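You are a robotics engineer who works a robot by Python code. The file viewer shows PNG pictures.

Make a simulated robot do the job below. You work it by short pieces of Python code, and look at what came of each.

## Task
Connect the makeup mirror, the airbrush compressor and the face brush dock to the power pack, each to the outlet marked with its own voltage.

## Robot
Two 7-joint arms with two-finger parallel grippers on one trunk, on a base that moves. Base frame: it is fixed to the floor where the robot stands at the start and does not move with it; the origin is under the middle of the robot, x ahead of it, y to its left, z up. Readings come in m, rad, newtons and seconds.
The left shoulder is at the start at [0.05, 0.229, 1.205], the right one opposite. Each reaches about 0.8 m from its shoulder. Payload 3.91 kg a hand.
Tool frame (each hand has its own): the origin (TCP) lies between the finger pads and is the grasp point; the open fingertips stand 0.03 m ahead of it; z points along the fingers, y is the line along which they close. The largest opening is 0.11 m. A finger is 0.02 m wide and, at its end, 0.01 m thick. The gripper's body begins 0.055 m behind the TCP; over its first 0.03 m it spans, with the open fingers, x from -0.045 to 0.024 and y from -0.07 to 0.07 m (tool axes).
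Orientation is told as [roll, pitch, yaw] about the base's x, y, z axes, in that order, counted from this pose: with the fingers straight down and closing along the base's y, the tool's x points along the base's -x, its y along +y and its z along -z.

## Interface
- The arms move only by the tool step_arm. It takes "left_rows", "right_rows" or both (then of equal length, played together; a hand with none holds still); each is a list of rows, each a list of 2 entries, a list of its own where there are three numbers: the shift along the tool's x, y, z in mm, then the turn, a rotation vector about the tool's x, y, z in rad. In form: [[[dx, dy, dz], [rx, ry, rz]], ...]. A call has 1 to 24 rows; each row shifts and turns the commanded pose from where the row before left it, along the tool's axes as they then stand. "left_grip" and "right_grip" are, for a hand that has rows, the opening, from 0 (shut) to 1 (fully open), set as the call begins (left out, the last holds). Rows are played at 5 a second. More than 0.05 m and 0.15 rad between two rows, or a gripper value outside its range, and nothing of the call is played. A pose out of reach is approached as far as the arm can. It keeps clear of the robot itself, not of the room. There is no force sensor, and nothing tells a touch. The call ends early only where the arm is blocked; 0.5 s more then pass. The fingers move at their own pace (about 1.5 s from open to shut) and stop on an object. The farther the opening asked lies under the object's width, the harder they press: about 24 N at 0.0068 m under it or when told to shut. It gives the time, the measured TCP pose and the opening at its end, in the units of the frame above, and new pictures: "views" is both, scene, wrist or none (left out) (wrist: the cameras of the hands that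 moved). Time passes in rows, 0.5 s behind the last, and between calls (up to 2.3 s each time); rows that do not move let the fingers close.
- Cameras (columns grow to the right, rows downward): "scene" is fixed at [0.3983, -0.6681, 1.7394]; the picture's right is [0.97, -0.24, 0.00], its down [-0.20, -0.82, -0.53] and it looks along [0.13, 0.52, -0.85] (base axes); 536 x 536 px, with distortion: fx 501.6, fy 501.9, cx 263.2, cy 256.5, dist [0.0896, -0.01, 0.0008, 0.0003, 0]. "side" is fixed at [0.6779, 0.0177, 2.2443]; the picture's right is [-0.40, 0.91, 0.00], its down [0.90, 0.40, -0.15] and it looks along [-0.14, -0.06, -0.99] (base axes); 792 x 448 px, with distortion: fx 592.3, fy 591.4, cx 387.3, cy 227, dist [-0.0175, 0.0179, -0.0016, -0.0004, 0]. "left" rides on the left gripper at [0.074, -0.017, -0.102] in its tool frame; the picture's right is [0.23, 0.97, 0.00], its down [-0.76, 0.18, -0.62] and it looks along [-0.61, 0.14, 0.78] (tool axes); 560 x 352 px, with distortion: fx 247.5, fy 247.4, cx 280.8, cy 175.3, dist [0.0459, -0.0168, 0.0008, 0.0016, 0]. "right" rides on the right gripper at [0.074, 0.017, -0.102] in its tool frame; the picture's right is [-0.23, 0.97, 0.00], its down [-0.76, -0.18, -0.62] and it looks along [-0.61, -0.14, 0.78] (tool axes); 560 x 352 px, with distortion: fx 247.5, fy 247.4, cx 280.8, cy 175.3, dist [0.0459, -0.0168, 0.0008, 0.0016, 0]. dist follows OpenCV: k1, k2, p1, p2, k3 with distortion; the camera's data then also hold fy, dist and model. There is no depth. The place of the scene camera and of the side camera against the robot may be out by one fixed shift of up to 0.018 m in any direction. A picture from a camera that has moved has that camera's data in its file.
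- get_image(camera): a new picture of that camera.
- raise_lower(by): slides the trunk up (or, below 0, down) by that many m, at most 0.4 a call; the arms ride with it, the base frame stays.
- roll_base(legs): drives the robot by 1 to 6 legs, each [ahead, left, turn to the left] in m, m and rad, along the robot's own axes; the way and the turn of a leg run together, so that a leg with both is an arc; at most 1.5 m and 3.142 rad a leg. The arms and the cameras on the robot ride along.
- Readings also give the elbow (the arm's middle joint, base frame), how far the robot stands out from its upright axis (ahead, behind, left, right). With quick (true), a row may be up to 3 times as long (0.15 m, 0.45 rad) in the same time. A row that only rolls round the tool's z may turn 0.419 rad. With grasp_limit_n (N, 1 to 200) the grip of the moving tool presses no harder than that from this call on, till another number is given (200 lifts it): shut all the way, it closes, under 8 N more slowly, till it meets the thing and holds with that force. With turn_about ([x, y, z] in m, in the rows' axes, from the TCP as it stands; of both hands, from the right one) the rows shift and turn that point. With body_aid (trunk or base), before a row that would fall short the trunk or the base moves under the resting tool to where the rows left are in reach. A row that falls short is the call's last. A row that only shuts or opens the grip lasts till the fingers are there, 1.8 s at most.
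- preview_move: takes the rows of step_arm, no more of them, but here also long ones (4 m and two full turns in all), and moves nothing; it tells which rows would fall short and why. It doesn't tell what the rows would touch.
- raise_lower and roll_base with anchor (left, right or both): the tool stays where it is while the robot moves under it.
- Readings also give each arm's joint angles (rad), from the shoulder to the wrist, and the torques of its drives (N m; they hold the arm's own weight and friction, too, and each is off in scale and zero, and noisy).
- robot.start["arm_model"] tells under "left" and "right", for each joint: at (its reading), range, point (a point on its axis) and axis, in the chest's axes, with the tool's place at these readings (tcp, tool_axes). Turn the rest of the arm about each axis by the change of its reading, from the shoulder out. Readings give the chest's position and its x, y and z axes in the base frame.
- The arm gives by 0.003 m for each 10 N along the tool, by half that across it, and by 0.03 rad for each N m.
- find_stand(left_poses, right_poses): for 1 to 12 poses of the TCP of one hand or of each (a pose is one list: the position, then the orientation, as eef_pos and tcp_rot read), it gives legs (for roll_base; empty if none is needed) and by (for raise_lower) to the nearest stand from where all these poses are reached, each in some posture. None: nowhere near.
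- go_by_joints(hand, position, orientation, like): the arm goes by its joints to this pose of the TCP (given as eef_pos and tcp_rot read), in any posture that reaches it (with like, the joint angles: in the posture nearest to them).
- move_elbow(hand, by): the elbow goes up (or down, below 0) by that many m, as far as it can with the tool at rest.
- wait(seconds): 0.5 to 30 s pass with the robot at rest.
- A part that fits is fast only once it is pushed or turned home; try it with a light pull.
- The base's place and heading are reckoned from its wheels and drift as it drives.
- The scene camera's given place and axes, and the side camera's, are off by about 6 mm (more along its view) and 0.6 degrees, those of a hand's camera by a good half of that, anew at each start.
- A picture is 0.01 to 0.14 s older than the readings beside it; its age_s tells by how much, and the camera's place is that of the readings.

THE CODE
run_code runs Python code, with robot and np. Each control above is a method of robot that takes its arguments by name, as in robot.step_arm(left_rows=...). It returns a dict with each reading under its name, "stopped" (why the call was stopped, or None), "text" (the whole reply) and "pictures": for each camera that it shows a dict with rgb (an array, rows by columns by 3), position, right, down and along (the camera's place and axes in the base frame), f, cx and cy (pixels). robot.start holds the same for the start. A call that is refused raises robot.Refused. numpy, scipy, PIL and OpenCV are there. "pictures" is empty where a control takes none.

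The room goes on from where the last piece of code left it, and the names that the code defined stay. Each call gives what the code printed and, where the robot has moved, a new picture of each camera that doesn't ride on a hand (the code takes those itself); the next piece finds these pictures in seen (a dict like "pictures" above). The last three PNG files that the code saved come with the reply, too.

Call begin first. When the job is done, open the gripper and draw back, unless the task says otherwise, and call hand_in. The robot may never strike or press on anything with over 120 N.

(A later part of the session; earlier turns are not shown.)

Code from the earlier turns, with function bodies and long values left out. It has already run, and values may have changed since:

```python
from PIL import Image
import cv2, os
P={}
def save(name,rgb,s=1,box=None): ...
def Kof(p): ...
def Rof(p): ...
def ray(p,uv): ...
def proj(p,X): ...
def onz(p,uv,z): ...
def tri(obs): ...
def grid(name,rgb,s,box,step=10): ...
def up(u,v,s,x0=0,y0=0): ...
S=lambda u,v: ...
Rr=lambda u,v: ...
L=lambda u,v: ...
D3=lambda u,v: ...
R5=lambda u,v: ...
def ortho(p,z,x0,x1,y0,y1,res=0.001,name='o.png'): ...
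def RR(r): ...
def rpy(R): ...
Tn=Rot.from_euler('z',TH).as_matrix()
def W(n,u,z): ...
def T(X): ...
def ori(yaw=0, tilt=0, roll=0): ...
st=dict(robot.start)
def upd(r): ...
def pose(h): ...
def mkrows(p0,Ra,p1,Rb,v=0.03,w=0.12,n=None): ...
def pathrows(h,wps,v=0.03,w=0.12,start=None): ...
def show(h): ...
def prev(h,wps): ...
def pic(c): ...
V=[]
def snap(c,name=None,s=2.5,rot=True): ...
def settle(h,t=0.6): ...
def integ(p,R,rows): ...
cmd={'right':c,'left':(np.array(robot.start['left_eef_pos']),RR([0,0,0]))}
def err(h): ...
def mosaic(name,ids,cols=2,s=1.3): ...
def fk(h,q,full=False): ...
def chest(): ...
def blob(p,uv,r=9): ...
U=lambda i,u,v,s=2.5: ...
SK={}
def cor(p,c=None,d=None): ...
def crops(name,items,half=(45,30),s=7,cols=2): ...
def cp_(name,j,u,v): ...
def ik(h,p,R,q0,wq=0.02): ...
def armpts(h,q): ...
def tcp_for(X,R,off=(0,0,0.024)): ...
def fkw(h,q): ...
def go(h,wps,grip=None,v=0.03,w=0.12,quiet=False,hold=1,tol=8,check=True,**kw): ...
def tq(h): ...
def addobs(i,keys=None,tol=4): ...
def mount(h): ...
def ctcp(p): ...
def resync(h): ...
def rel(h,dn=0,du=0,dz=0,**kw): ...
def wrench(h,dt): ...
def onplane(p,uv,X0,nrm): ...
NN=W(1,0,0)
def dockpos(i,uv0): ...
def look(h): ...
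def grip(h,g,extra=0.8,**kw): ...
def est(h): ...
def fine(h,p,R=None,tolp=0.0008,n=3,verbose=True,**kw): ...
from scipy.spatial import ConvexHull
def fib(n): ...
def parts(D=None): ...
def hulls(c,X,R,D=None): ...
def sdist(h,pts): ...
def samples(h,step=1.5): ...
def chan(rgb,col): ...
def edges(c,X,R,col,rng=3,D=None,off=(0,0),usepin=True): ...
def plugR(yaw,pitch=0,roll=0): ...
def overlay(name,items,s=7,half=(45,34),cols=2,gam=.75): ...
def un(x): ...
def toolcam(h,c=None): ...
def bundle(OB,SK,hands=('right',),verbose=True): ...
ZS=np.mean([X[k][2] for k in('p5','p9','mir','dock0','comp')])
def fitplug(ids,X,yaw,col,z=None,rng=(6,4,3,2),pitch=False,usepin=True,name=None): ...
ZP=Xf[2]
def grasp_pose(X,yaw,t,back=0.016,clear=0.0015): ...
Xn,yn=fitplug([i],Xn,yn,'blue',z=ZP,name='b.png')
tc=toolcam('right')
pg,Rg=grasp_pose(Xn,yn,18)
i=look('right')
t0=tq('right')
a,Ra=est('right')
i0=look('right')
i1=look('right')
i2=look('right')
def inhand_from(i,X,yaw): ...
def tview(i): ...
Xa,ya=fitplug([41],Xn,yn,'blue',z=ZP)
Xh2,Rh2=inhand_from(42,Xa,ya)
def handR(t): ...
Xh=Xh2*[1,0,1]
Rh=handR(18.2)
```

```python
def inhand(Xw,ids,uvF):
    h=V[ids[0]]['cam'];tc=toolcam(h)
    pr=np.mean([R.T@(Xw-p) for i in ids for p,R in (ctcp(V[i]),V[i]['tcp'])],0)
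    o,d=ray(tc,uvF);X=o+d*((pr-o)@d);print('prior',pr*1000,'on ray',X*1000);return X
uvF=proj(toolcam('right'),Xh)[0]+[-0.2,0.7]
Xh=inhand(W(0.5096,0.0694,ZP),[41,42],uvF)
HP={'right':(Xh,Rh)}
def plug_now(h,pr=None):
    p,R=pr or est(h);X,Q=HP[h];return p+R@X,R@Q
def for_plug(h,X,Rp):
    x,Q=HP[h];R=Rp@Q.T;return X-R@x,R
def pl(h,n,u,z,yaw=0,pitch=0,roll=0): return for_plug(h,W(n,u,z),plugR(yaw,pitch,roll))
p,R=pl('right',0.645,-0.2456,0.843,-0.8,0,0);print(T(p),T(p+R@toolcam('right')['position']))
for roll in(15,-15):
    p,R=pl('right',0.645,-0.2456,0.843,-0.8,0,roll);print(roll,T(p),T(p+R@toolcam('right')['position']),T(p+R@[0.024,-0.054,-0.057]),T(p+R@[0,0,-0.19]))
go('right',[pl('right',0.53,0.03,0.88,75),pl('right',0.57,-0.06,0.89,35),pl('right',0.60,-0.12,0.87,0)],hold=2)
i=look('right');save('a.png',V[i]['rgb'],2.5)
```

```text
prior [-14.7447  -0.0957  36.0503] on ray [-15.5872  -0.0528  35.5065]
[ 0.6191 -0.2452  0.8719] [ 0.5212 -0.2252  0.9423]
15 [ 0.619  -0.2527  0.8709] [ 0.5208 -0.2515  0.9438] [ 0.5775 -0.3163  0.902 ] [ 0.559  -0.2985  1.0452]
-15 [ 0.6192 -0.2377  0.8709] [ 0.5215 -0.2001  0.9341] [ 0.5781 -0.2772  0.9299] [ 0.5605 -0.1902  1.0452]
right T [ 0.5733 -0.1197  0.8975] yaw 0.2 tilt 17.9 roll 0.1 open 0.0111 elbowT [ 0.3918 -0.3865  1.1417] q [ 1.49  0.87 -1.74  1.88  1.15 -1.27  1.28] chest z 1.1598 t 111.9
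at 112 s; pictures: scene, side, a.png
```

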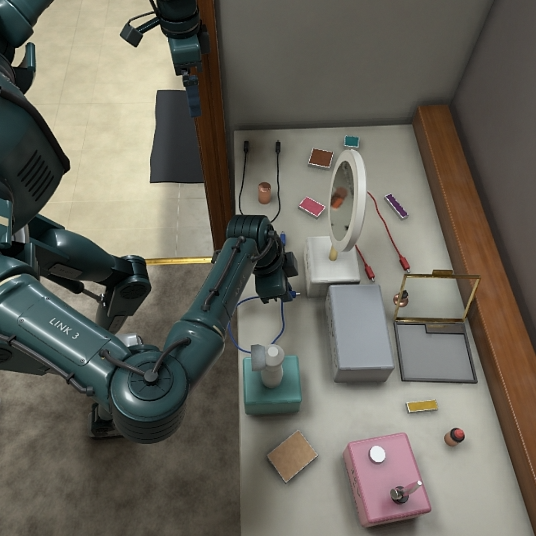

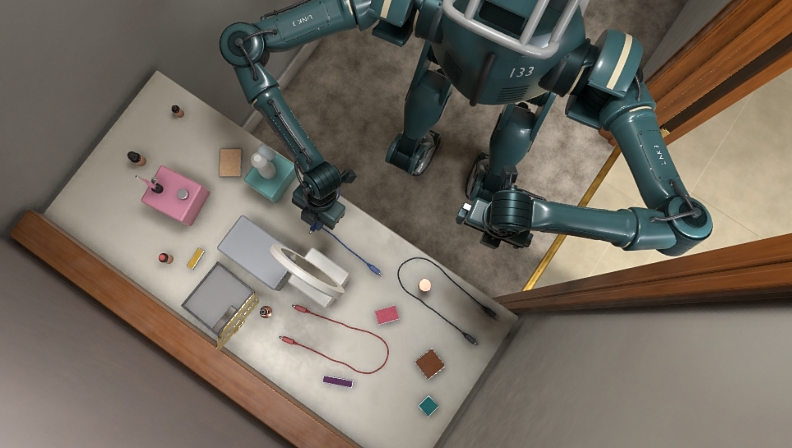

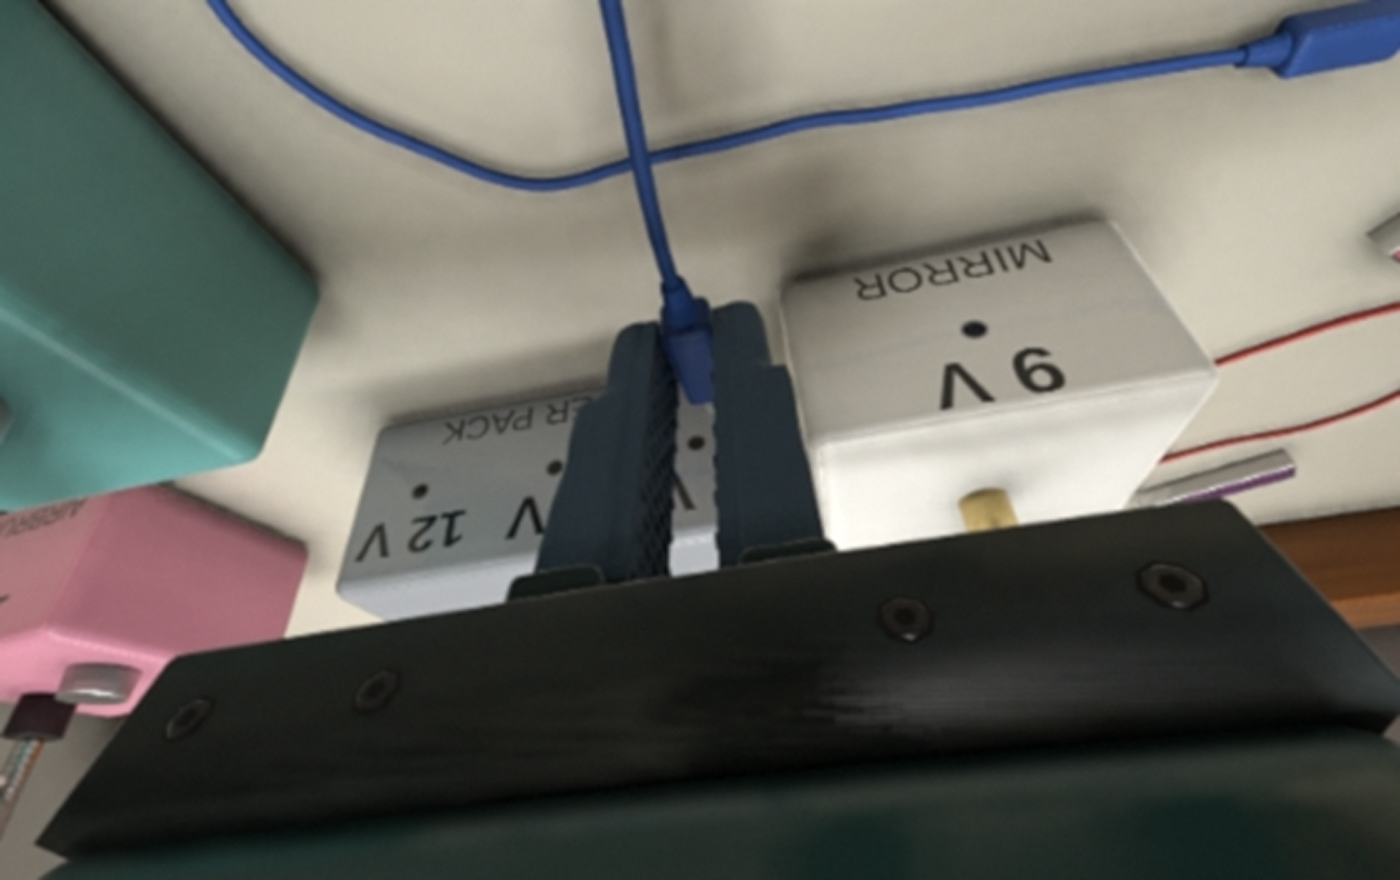

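```python
def boxpts(n0,n1,u0,u1,z0,z1,s=0.006):
    g=[np.linspace(a,b,max(2,int(abs(b-a)/s)+1)) for a,b in((n0,n1),(u0,u1),(z0,z1))]
    A=np.array(np.meshgrid(*g,indexing='ij')).reshape(3,-1).T
    m=np.zeros(len(A),bool)
    for j in range(3): m|=(A[:,j]==g[j][0])|(A[:,j]==g[j][-1])
    return A[m]
def cylpts(c,ax,r,h,s=0.006):
    ax=np.array(ax,float);ax/=np.linalg.norm(ax);e1=np.cross(ax,[0,1,0.]);e1/=np.linalg.norm(e1);e2=np.cross(ax,e1);o=[]
    ts=np.linspace(-h/2,h/2,max(2,int(h/s)+1))
    for t in ts:
        for rr in ([r] if t not in(ts[0],ts[-1]) else np.linspace(0.002,r,max(2,int(r/s)))):
            a=np.linspace(0,2*np.pi,max(6,int(2*np.pi*rr/s)));o.append(np.array(c)+ax*t+rr*(np.outer(np.cos(a),e1)+np.outer(np.sin(a),e2)))
    return np.vstack(o)
def mkobs():
    d=T(SK['dock']);m=T(SK['mir']);p=T(SK['p9']);c=T(SK['comp'])
    return {'dock':boxpts(d[0],d[0]+.1,d[1]-.0425,d[1]+.0425,.8,.873),
    'brush':np.vstack([cylpts((d[0]+.05,d[1],.932),(0,0,1),.02,.12),cylpts((d[0]+.028,d[1],.966),(1,0,0),.024,.04)]),
    'pack':boxpts(p[0],p[0]+.1,p[1]-.085,p[1]+.085,.8,.88),
    'mirbase':boxpts(m[0],m[0]+.1,m[1]-.055,m[1]+.055,.8,.875),
    'disc':np.vstack([cylpts((m[0]+.046,m[1],1.068),(1,0,-.12),.092,.025),cylpts((m[0]+.05,m[1],.93),(0,0,1),.007,.11)]),
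    'comp':np.vstack([boxpts(c[0]-.005,c[0]+.105,c[1]-.06,c[1]+.065,.8,.89),cylpts((c[0]+.055,c[1]-.025,.94),(0,0,1),.018,.11)]),
    'lid':boxpts(.795,.945,-.16,-.12,.8,.92),'rose':cylpts((.551,.176,.822),(0,0,1),.016,.045),
    'pot':cylpts((.52,-.555,.83),(0,0,1),.013,.06),'perfume':cylpts((.82,-.1,.83),(0,0,1),.014,.06),
    'lwall':np.vstack([boxpts(.38,1.0,.40,.41,.4,1.6,.02),boxpts(.38,.39,.40,.6,.4,1.6,.02)]),
    'rwall':boxpts(-.3,1.0,-.72,-.71,.8,1.6,.03),'ledge':boxpts(.95,.96,-.7,.4,.8,.87,.02),
    'table':boxpts(.482,.95,-.7,.4,.799,.8,.012)}
OBS=mkobs()
def dseg(Pn,a,b):
    t=np.clip((Pn-a)@(b-a)/((b-a)@(b-a)+1e-12),0,1);return np.linalg.norm(Pn-a-t[:,None]*(b-a),axis=1)
def dbox(Q,lo,hi): return np.linalg.norm(np.maximum(np.maximum(np.array(lo)-Q,Q-np.array(hi)),0),axis=1)
def clear(h,q=None,pr=None,op=None,top=4,skip=()):
    op=st[h+'_opening'] if op is None else op
    if q is None and pr is None: q=st[h+'_joint angles']
    if q is None: q,_=ik(h,*pr,st[h+'_joint angles'])
    cp,cR=chest();a,B,pts,ax=fk(h,q,True);pts=cp+pts@cR.T;p,R=pr if pr is not None else (cp+cR@a,cR@B)
    out=[];s=1 if h=='right' else -1;hw=max(.055,op/2+.017)
    for k,O in OBS.items():
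        if k in skip: continue
        Pn=O@Tn.T;Q=(Pn-p)@R
        d={'upper':dseg(Pn,pts[1],pts[3])-.065,'fore':dseg(Pn,pts[3],pts[5])-.052,'wrist':dseg(Q,np.array([0,0,-.19]),np.array([0,0,-.135]))-.05,
           'body':dbox(Q,(-.024,-.056,-.125),(.024,.056,-.055)),'carr':dbox(Q,(-.015,-hw,-.075),(.015,hw,-.05)),'motor':dbox(Q,(-.05,-.025,-.12),(0,.025,-.06)),
           'cam':dseg(Q,np.array([.08,.018*s,-.11]),np.array([.03,.01*s,-.13]))-.025}
        if k!='table': d['fing']=np.minimum(dbox(Q,(-.01,-op/2-.012,0.005),(.01,op/2+.012,.03)),dbox(Q,(-.012,-op/2-.02,-.055),(.012,op/2+.02,.005)))
        for kk,v in d.items(): out.append((round(float(v.min())*1000),kk,k))
    return sorted(out)[:top]
print(clear('right'))
for roll in(0,-15,-25,-35):
    for n in(0.645,0.661): print(roll,n,clear('right',pr=pl('right',n,-0.2456,0.843,-0.8,0,roll),top=5))
im=P['scene']['rgb'].copy();im2=seen['scene']['rgb'].copy();im3=seen['side']['rgb'].copy()
def drawobs(p,name,s=3,box=None,keys=('brush','disc','comp','lid','rose','pot','perfume')):
    im=cv2.resize(p['rgb'],None,fx=s,fy=s,interpolation=cv2.INTER_CUBIC)
    for k in keys:
        uv=proj(p,OBS[k]@Tn.T);h=uv[ConvexHull(uv).vertices];cv2.polylines(im,[np.round((h+.5)*s).astype(np.int32)],True,(255,255,0),1)
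    if box: im=im[box[1]*s:box[3]*s,box[0]*s:box[2]*s]
    Image.fromarray(im).save(name)
drawobs(seen['scene'],'a.png',3,(200,120,536,536));drawobs(seen['side'],'b.png',3,(100,90,480,400))
```

```text
[(37, 'fing', 'mirbase'), (54, 'motor', 'disc'), (69, 'fing', 'pack'), (75, 'wrist', 'disc')]
0 0.645 [(-18, 'wrist', 'brush'), (0, 'body', 'brush'), (4, 'cam', 'brush'), (11, 'fing', 'dock'), (12, 'fore', 'brush')]
0 0.661 [(-6, 'wrist', 'brush'), (5, 'cam', 'brush'), (8, 'fing', 'pack'), (10, 'body', 'brush'), (15, 'fore', 'brush')]
-15 0.645 [(5, 'body', 'brush'), (12, 'fing', 'dock'), (17, 'wrist', 'brush'), (19, 'carr', 'brush'), (23, 'fing', 'pack')]
-15 0.661 [(7, 'fing', 'pack'), (17, 'body', 'brush'), (24, 'wrist', 'brush'), (27, 'fing', 'dock'), (27, 'fore', 'brush')]
-25 0.645 [(12, 'fing', 'dock'), (20, 'body', 'brush'), (23, 'fing', 'pack'), (28, 'carr', 'brush'), (35, 'fore', 'brush')]
-25 0.661 [(7, 'fing', 'pack'), (27, 'fing', 'dock'), (28, 'body', 'pack'), (29, 'carr', 'pack'), (33, 'body', 'brush')]
-35 0.645 [(13, 'fing', 'dock'), (23, 'fing', 'pack'), (30, 'body', 'brush'), (34, 'motor', 'pack'), (35, 'body', 'pack')]
-35 0.661 [(7, 'fing', 'pack'), (19, 'body', 'pack'), (26, 'carr', 'pack'), (27, 'fore', 'disc'), (27, 'wrist', 'disc')]
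at 112 s; pictures: a.png, b.png
```

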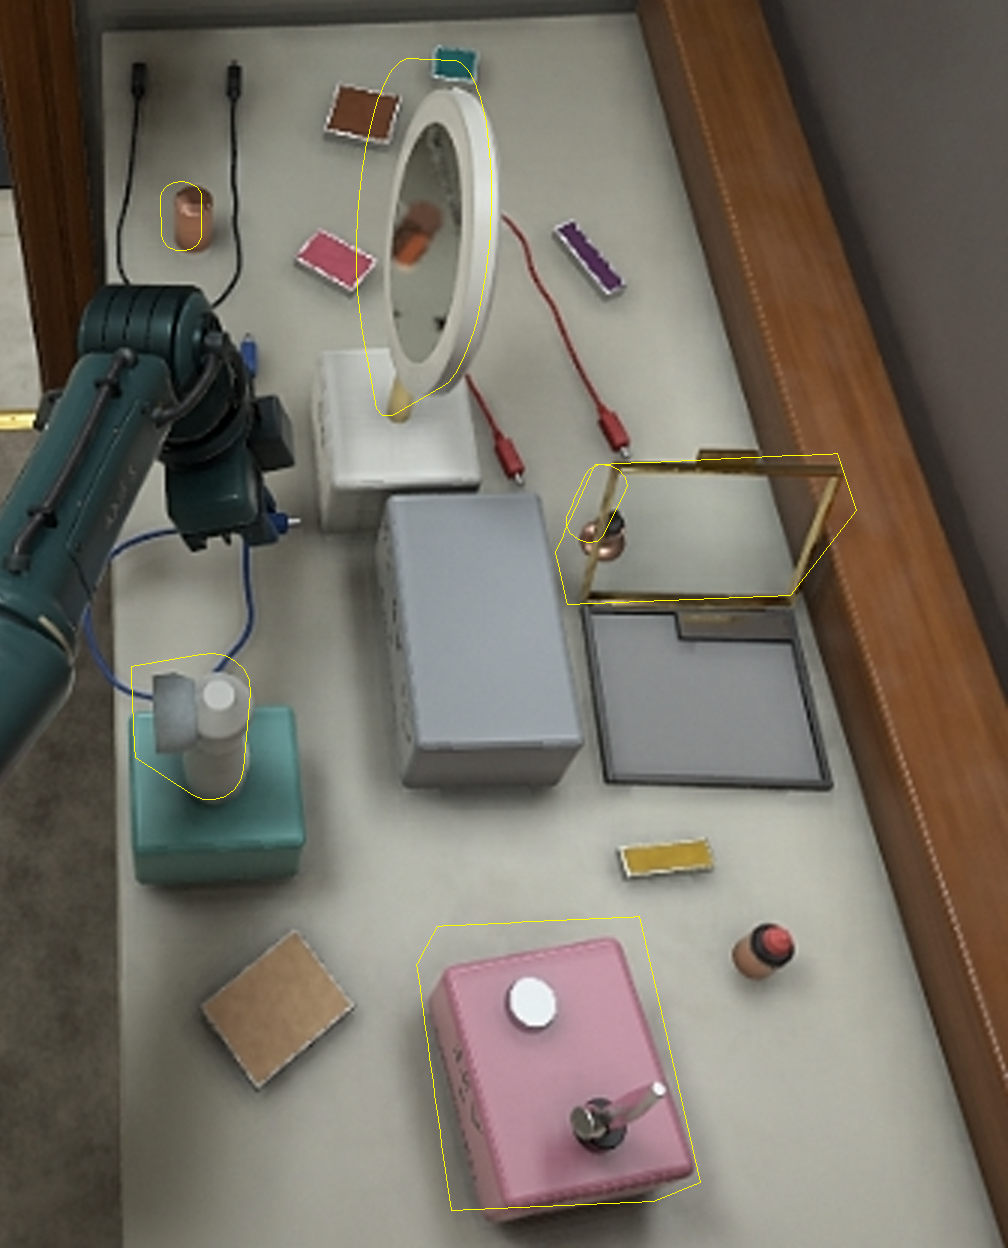

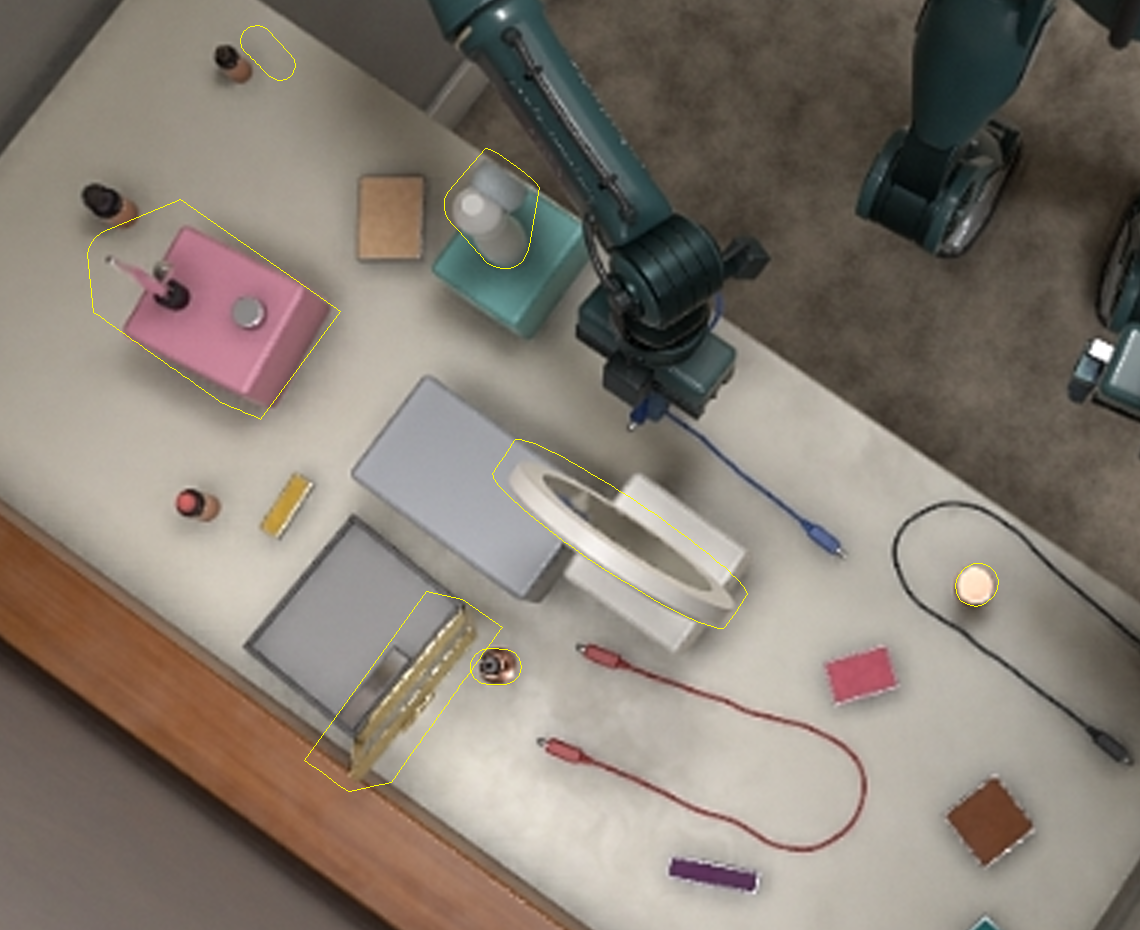

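```python
def sockres(i,keys,tol=8):
    out={}
    for k in keys:
        c=cor(V[i]);uv=proj(c,SK[k])[0];b=blob(V[i],uv)
        if b is None or np.linalg.norm(b[0]-uv)>tol: print(k,'not found',uv);continue
        X=onz(c,b[0],ZS);Y=onplane(c,b[0],SK[k],NN);out[k]=b[0]
        print(k,'px',b[0],'res',np.round(b[0]-uv,1),'d on z',np.round(T(X-SK[k])*1000,1),'d on face',np.round(T(Y-SK[k])*1000,1),'dia %.1f'%b[1])
    return out
for k in('p5','p9','p12','mir','comp','dock'):SK[k][2]=ZS
print({k:T(v) for k,v in SK.items()})
go('right',[pl('right',0.635,-0.165,0.86,-0.8,0,-14)],hold=2);i=look('right');sockres(i,['p5','p9','p12','mir']);print(clear('right'))
go('right',[pl('right',0.642,-0.2,0.848,-0.8,0,-28)],hold=3,v=0.015);i=look('right');sockres(i,['p5','p9','p12','mir']);print(clear('right'))
save('a.png',V[i]['rgb'],2.5)
```

```text
{'mir': array([ 0.6292, -0.0425,  0.843 ]), 'p5': array([ 0.6627, -0.1361,  0.843 ]), 'p9': array([ 0.6613, -0.1908,  0.843 ]), 'dock': array([ 0.4937, -0.2838,  0.843 ]), 'comp': array([ 0.6659, -0.4498,  0.843 ]), 'dock0': array([ 0.4981, -0.242 ,  0.8424]), 'p12': array([ 0.6598, -0.2455,  0.843 ])}
right T [ 0.6076 -0.1584  0.8881] yaw 4.1 tilt 17.5 roll -15.0 open 0.0111 elbowT [ 0.4083 -0.3677  1.1389] q [ 1.51  0.78 -1.8   1.71  1.09 -1.41  1.18] chest z 1.1598 t 113.2
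p5 px [333.2561 160.7441] res [2.3 0.3] d on z [0.3 1.7 0. ] d on face [0.  1.7 0.2] dia 7.7
p9 not found [261.4918 158.6866]
p12 px [202.7727 158.1631] res [1.7 1.1] d on z [1.5 0.8 0. ] d on face [0.  2.1 1.1] dia 6.2
mir not found [514.0186 124.266 ]
[(31, 'motor', 'disc'), (34, 'fing', 'pack'), (37, 'fing', 'mirbase'), (40, 'wrist', 'disc')]
right T [ 0.6154 -0.1864  0.8727] yaw 8.3 tilt 16.0 roll -29.2 open 0.0111 elbowT [ 0.4165 -0.3433  1.138 ] q [ 1.5   0.71 -1.88  1.63  1.   -1.54  1.15] chest z 1.1598 t 114.4
p5 px [387.7362 189.9395] res [2.7 0.4] d on z [-0.3  1.5  0. ] d on face [ 0.   1.5 -0.2] dia 10.0
p9 not found [302.8758 169.2448]
p12 px [239.807  154.5803] res [1.4 1.4] d on z [1.6 0.6 0. ] d on face [0.  1.9 0.9] dia 4.3
mir not found [670.9242 209.5637]
[(28, 'body', 'mirbase'), (28, 'fing', 'pack'), (29, 'carr', 'mirbase'), (31, 'fing', 'dock')]
at 114 s; pictures: scene, side, a.png
```

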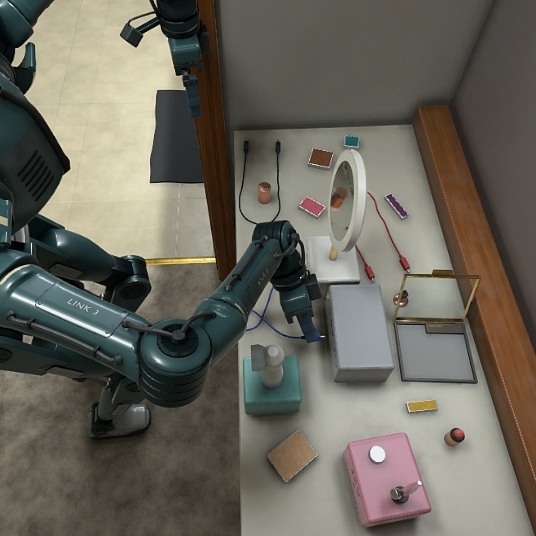

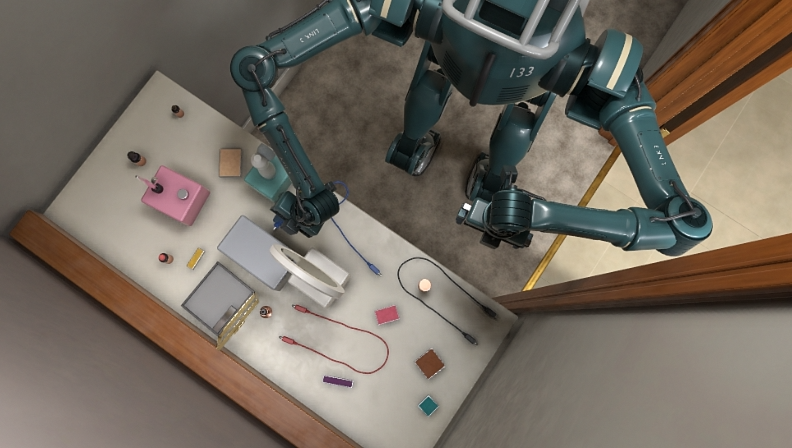

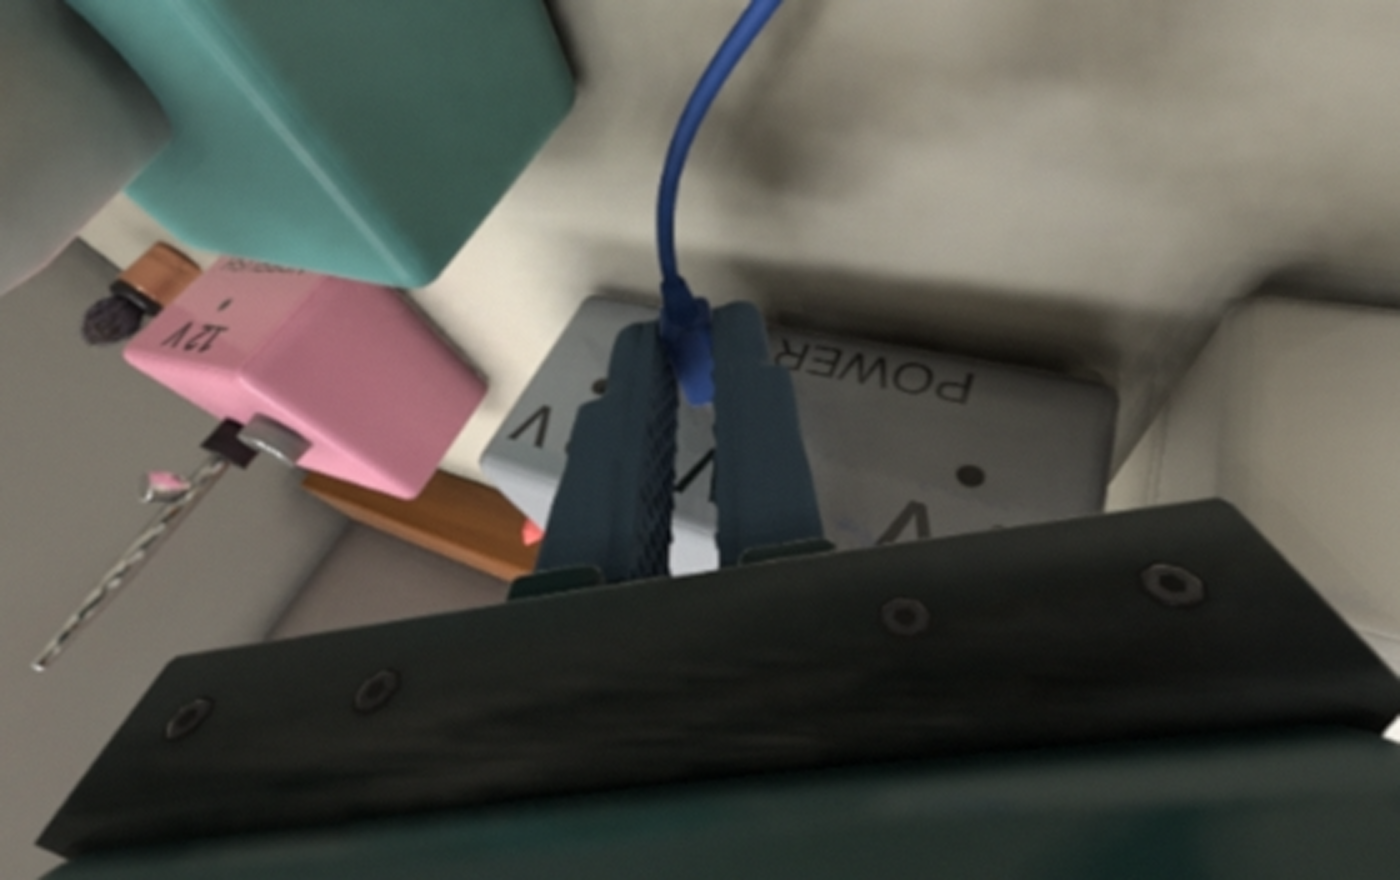

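```python
PY=-0.94
SK['p9']=W(0.662,-0.1895,ZS);SK['p5']=SK['p9']+plugR(PY)[:,1]*0.055;SK['p12']=SK['p9']-plugR(PY)[:,1]*0.055
def measure(h,key,refs,yaw,verbose=True,tol=9):
    i=look(h);c=cor(V[i]);F=plugR(yaw);ds=[]
    for k in refs:
        uv=proj(c,SK[k])[0];b=blob(V[i],uv,r=11)
        if b is None or np.linalg.norm(b[0]-uv)>tol: continue
        ds.append(onplane(c,b[0],SK[k],F[:,0])-SK[k])
    X,Q=plug_now(h,ctcp(V[i]));tip=X+Q[:,0]*0.008
    S_=SK[key]+(np.mean(ds,0) if ds else 0)
    e=F.T@(S_-tip)*1000;gap=F[:,0]@(SK[key]-X)*1000;ang=F.T@Q[:,0]
    if verbose:print(i,'refs',[np.round(T(d)*1000,1).tolist() for d in ds],'lat err u,z',np.round(e[1:],1),'body gap %.1f'%gap,'axis yaw %.1f pitch %.1f'%(np.degrees(ang[1]),np.degrees(ang[2])))
    return F@np.r_[0,e[1:]]/1000,gap,len(ds),i
def align(h,key,refs,yaw,n=4,tol=0.0006):
    for k in range(n):
        e,gap,m,i=measure(h,key,refs,yaw)
        if np.linalg.norm(e)<tol or k==n-1: break
        go(h,[(cmd[h][0]+e,None)],quiet=True,hold=2)
    return e,gap
s=T(SK['p12'])
go('right',[pl('right',s[0]-0.016,s[1]+0.02,ZS,PY,0,-28)],v=0.01,quiet=True);print(clear('right'))
go('right',[pl('right',s[0]-0.016,s[1],ZS,PY,0,-28)],v=0.008,hold=2);print(clear('right'))
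align('right','p12',['p9'],PY);save('a.png',V[-1]['rgb'],2.5)
```

```text
[(16, 'fing', 'dock'), (23, 'fing', 'pack'), (37, 'body', 'brush'), (38, 'body', 'pack')]
right T [ 0.6194 -0.2306  0.8682] yaw 8.3 tilt 16.0 roll -29.0 open 0.0111 elbowT [ 0.3984 -0.3771  1.1361] q [ 1.5   0.82 -1.88  1.64  0.97 -1.48  1.08] chest z 1.1598 t 116.4
[(13, 'fing', 'dock'), (23, 'fing', 'pack'), (24, 'body', 'brush'), (32, 'carr', 'brush')]
47 refs [[0.0, 0.1, -0.8]] lat err u,z [-0.7 -0.5] body gap 15.9 axis yaw 0.3 pitch 0.0
48 refs [[-0.0, -0.3, -0.8]] lat err u,z [ 0.1 -1.1] body gap 16.5 axis yaw 0.5 pitch 0.0
49 refs [[0.0, 0.7, -0.8]] lat err u,z [0.3 0.6] body gap 15.6 axis yaw 0.5 pitch -0.0
50 refs [[-0.0, -0.1, -0.3]] lat err u,z [-0.9  0.2] body gap 17.3 axis yaw 0.5 pitch 0.1
at 119 s; pictures: scene, side, a.png
```

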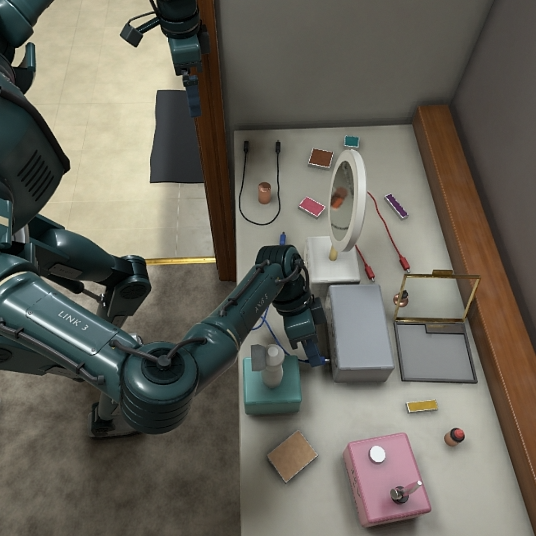

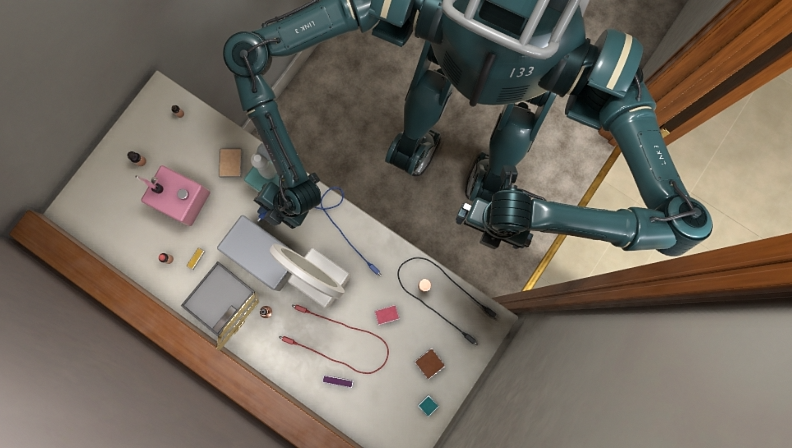

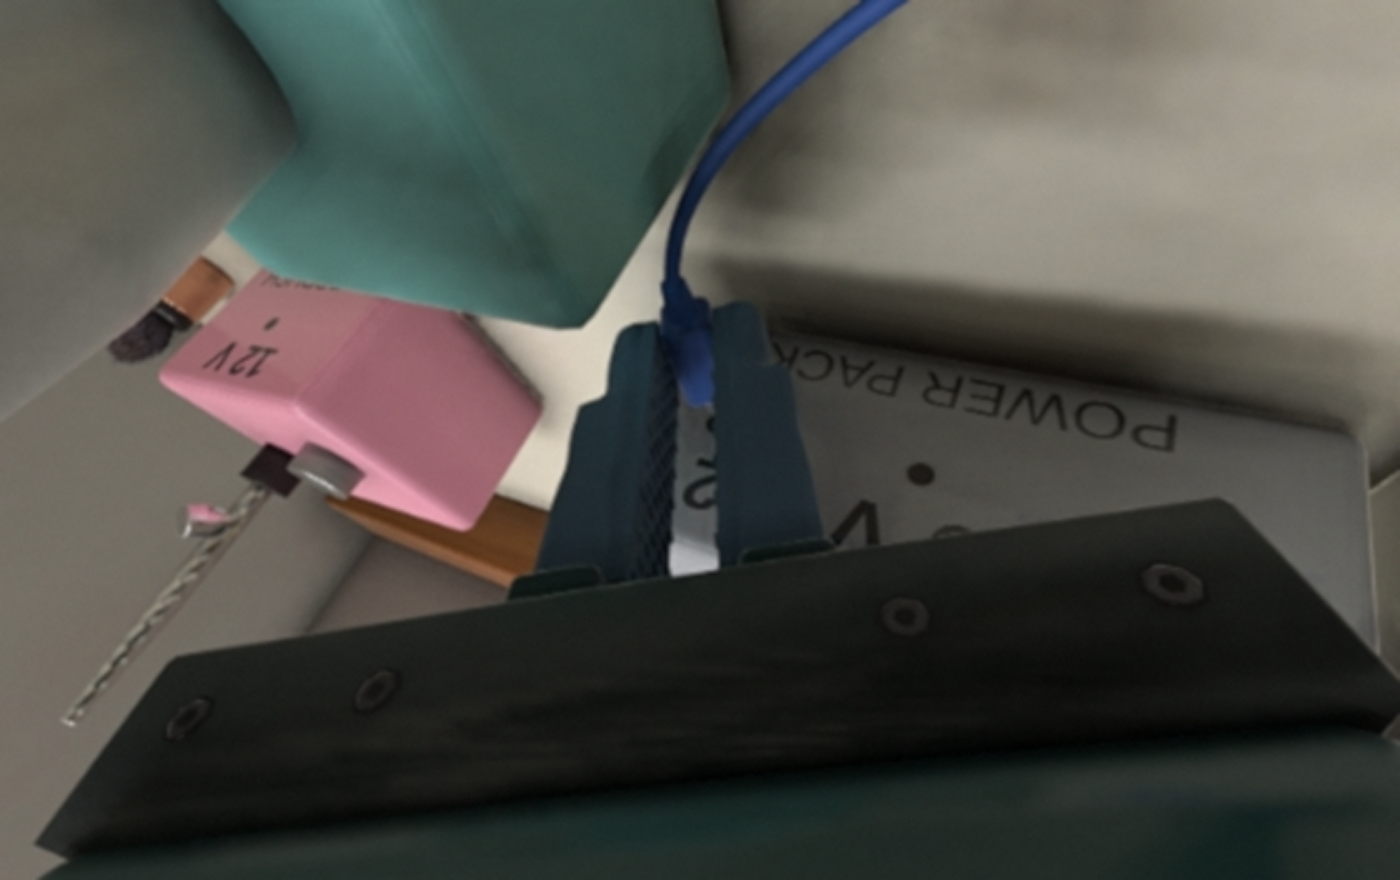

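```python
def status(h,key,refs,yaw,t0,tol=14):
    i=look(h);c=cor(V[i]);F=plugR(yaw);ds=[];px=[]
    for k in refs:
        uv=proj(c,SK[k])[0];b=blob(V[i],uv,r=11)
        if b is None or np.linalg.norm(b[0]-uv)>tol: continue
        ds.append(onz(c,b[0],SK[k][2])-SK[k]);px.append(np.round(b[0],1).tolist())
    X,Q=plug_now(h,ctcp(V[i]));d=np.mean(ds,0) if ds else np.zeros(3)
    e=F.T@(SK[key]+d-X)*1000;Fo=wrench(h,tq(h)-t0)
    print(i,'plug n %.1f'%(F[:,0]@(X-SK[key])*1000),'box shift',np.round(F.T@d*1000,1)[:2],'rel',np.round(e,1),'F',np.round(Fo,1),'lag',np.round(err(h)[0],1),px)
    return e,Fo,d
def push(h,yaw,d,v=0.002,hold=1,**kw): go(h,[(cmd[h][0]+plugR(yaw)[:,0]*d,None)],v=v,quiet=True,hold=hold,**kw)
push('right',PY,0.002);t0=tq('right')
for k in range(7):
    push('right',PY,0.002);e,Fo,d=status('right','p12',['p9'],PY,t0)
    if Fo[0]>15 or T(d)[0]>0.003: break
crops('a.png',[(j,(285,155)) for j in range(len(V)-6,len(V))],half=(35,35),s=6,cols=3)
save('b.png',pic('scene')['rgb'],8,(280,330,360,390))
```

```text
51 plug n -12.2 box shift [-1.3 -0.3] rel [10.9  0.2  1. ] F [-2.7 -0.8  2.6] lag [-0.5  0.1  0.9] [[370.2, 185.6]]
52 plug n -10.7 box shift [-0.3  1. ] rel [10.4 -0.9  0.8] F [ 0.2 -0.2 -0.2] lag [-0.8 -0.1  0.6] [[368.4, 184.5]]
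53 plug n -8.7 box shift [ 0.2 -0.9] rel [8.9 0.1 0.3] F [-0.6  0.3 -0.2] lag [-1.1  0.6  0.4] [[370.6, 183.0]]
54 plug n -9.0 box shift [-0.5  1.3] rel [ 8.6  0.1 -0.5] F [ 3.3  0.2 -0.8] lag [-3.2 -1.1  0.4] [[370.9, 181.6]]
55 plug n -6.0 box shift [-0.7  0.3] rel [5.3 0.1 0.5] F [ 5.4  0.5 -0.7] lag [-2.2  0.5  0.6] [[371.2, 179.9]]
56 plug n -5.4 box shift [-0.3  0.3] rel [5.1 0.1 0.2] F [ 7.7  0.8 -2.9] lag [-2.9  1.   1. ] [[371.3, 179.4]]
57 plug n -4.2 box shift [-0.1  0.4] rel [4.1 0.  0.1] F [ 7.3  0.5 -1.9] lag [-4.6 -0.4  0.5] [[371.4, 178.3]]
at 125 s; pictures: scene, side, a.png, b.png
```

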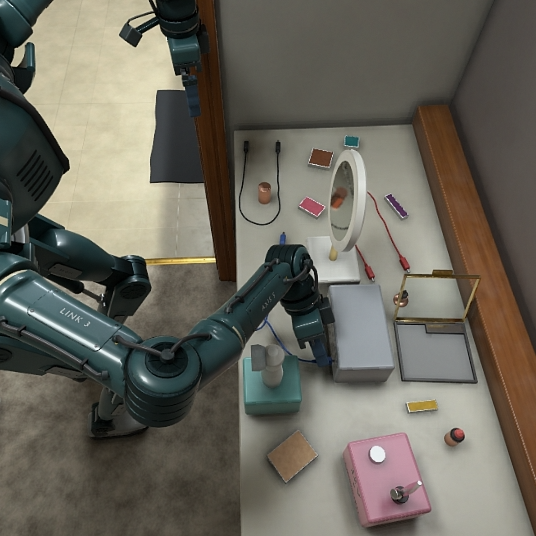

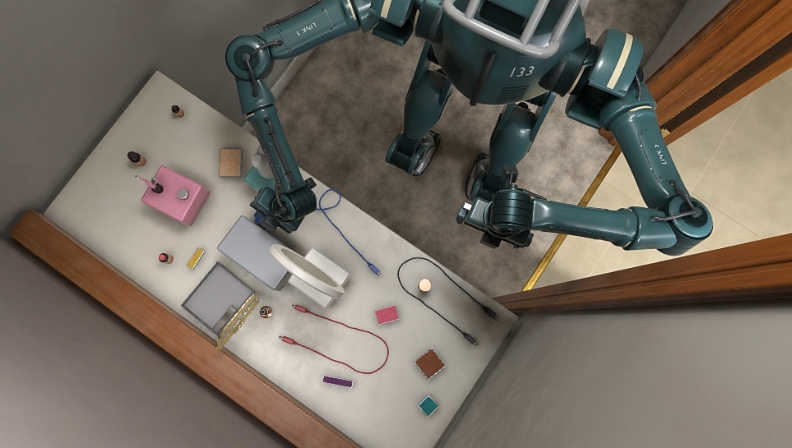

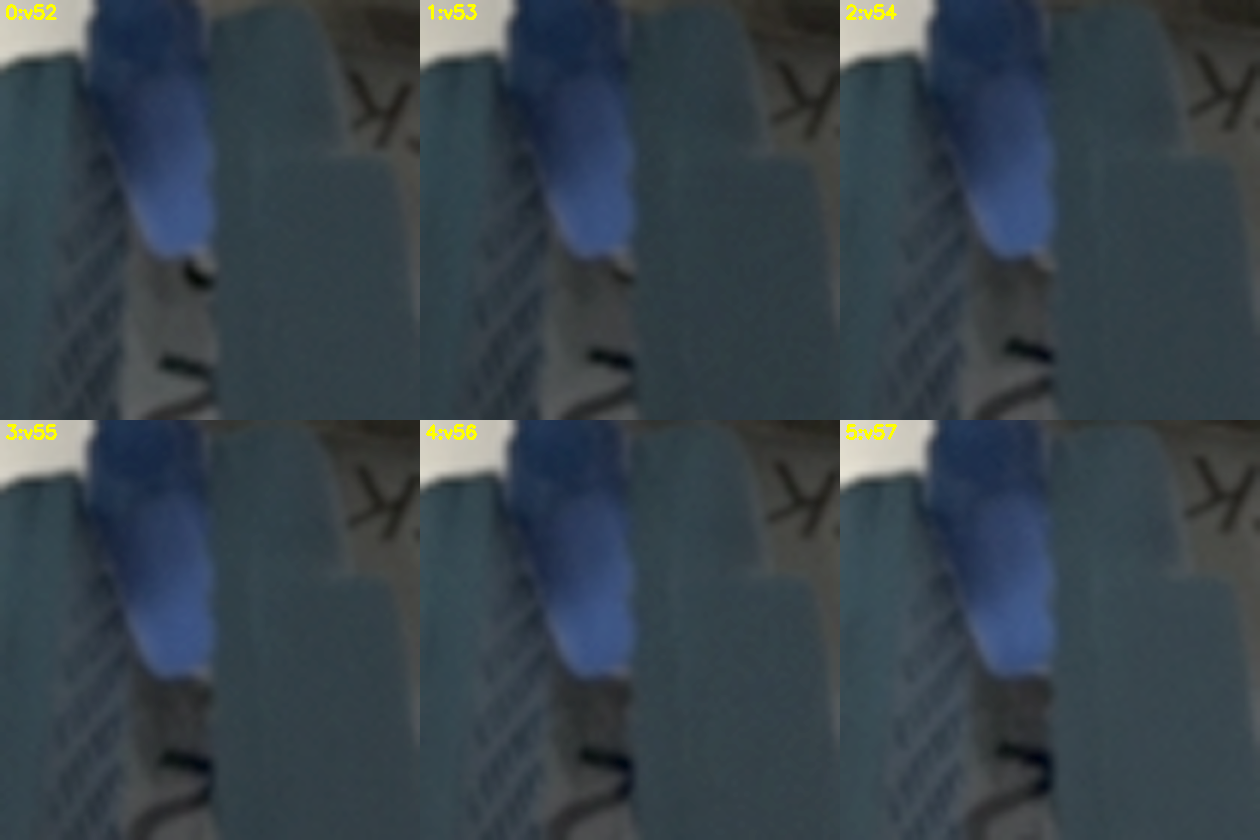

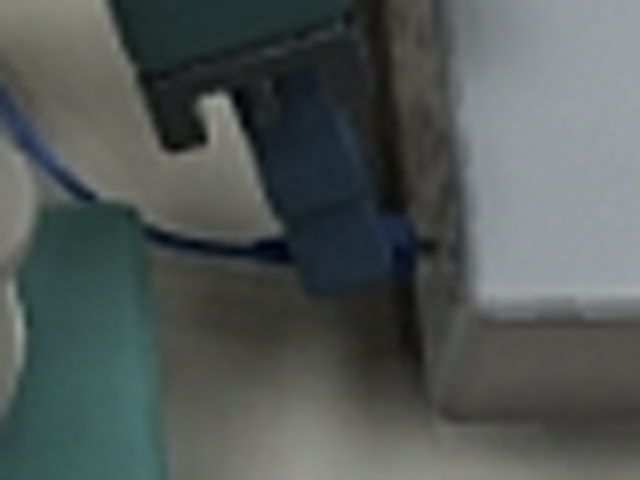

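```python
for k in range(5):
    push('right',PY,0.002,tol=12);e,Fo,d=status('right','p12',['p9'],PY,t0)
    if Fo[0]>18 or T(d)[0]>0.0025: break
crops('a.png',[(j,(285,155)) for j in range(len(V)-3,len(V))],half=(35,35),s=6,cols=3)
save('b.png',pic('scene')['rgb'],8,(280,330,360,390))
```

```text
58 plug n -2.4 box shift [1.6 0. ] rel [ 4.  -0.1 -0.3] F [ 8.5  2.2 -2.9] lag [-3.1 -0.2  1.2] [[371.3, 177.6]]
59 plug n 0.0 box shift [ 1.4 -1.8] rel [ 1.3 -0.1  0.2] F [ 9.3  2.1 -3.3] lag [-4.1 -1.7  1. ] [[371.5, 175.8]]
60 plug n 1.4 box shift [ 0.8 -1.6] rel [-0.5 -0.1  0.4] F [ 7.6  0.1 -1.7] lag [-5.1 -1.5 -0.5] [[371.7, 174.3]]
61 plug n 4.4 box shift [ 2.6 -1.6] rel [-1.8 -0.1  0.5] F [ 6.5  0.1 -0.6] lag [-4.1 -0.8  0.5] [[371.9, 173.2]]
at 128 s; pictures: scene, side, a.png, b.png
```

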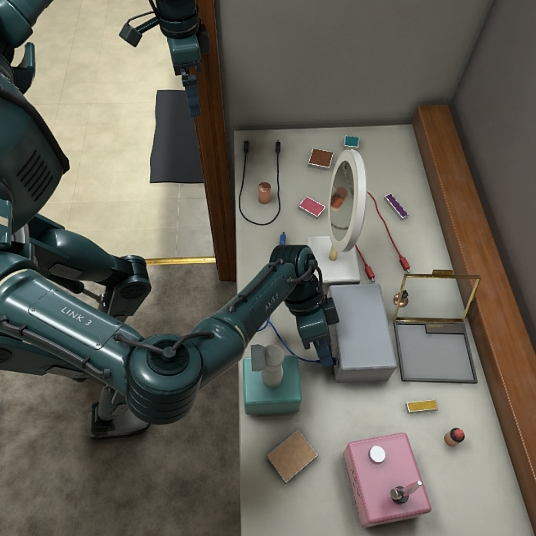

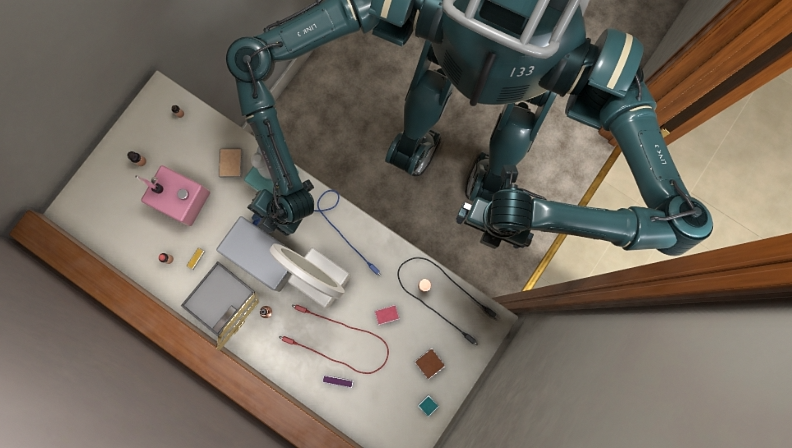

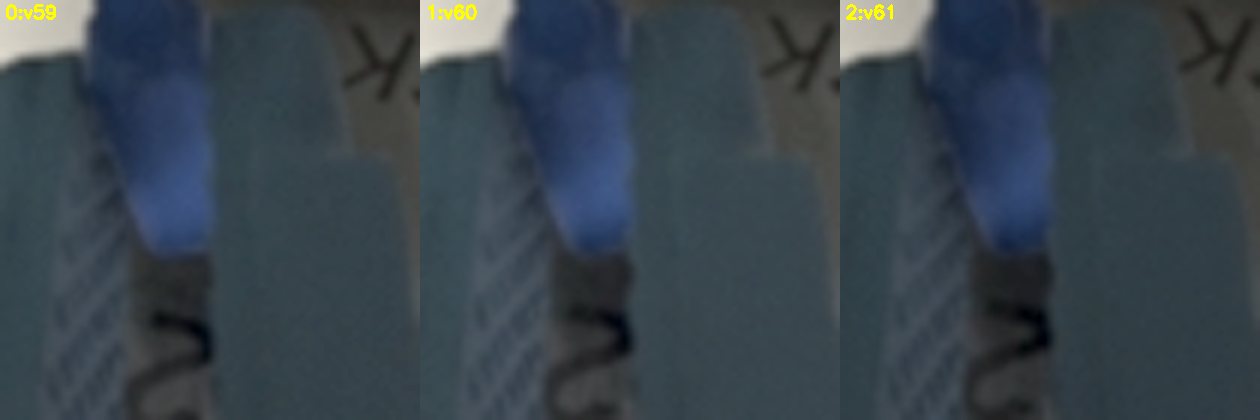

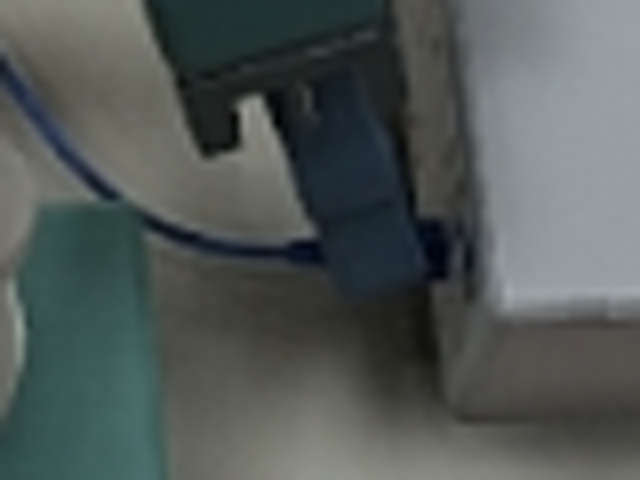

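```python
push('right',PY,0.002,tol=12);e,Fo,d=status('right','p12',['p9'],PY,t0)
push('right',PY,0.0015,tol=12);e,Fo,d=status('right','p12',['p9'],PY,t0)
j0=len(V)-1
for k in range(5):
    push('right',PY,-0.002,tol=12);e,Fo,d=status('right','p12',['p9'],PY,t0)
    if Fo[0]<-5: break
crops('a.png',[(j,(285,155)) for j in [57,61,j0,len(V)-3,len(V)-2,len(V)-1]],half=(35,35),s=6,cols=3)
save('b.png',pic('scene')['rgb'],8,(280,330,360,390))
```

```text
62 plug n 3.6 box shift [ 3.  -1.8] rel [-0.7 -0.2 -0.3] F [ 8.7  2.3 -1.7] lag [-5.5 -1.2 -0.8] [[371.8, 173.1]]
63 plug n 6.1 box shift [ 4.  -1.1] rel [-2.1 -0.2  0.4] F [10.4  2.5 -3.2] lag [-4.7 -0.2  0.7] [[371.9, 172.7]]
64 plug n 6.2 box shift [ 3.3 -1.4] rel [-3.  -0.1  1.1] F [ 4.9  0.5 -0.9] lag [-2.9 -0.4  0.6] [[371.8, 172.9]]
65 plug n 6.0 box shift [ 4.  -0.3] rel [-2.  -0.2  0.4] F [ 0.5  0.2 -1.1] lag [-1.  -0.5  0.4] [[371.9, 173.0]]
66 plug n 5.7 box shift [ 4.8 -2. ] rel [-0.9 -0.2 -0.3] F [-6.6 -0.4  0.4] lag [ 0.1 -0.1 -0.2] [[371.9, 173.2]]
at 131 s; pictures: scene, side, a.png, b.png
```

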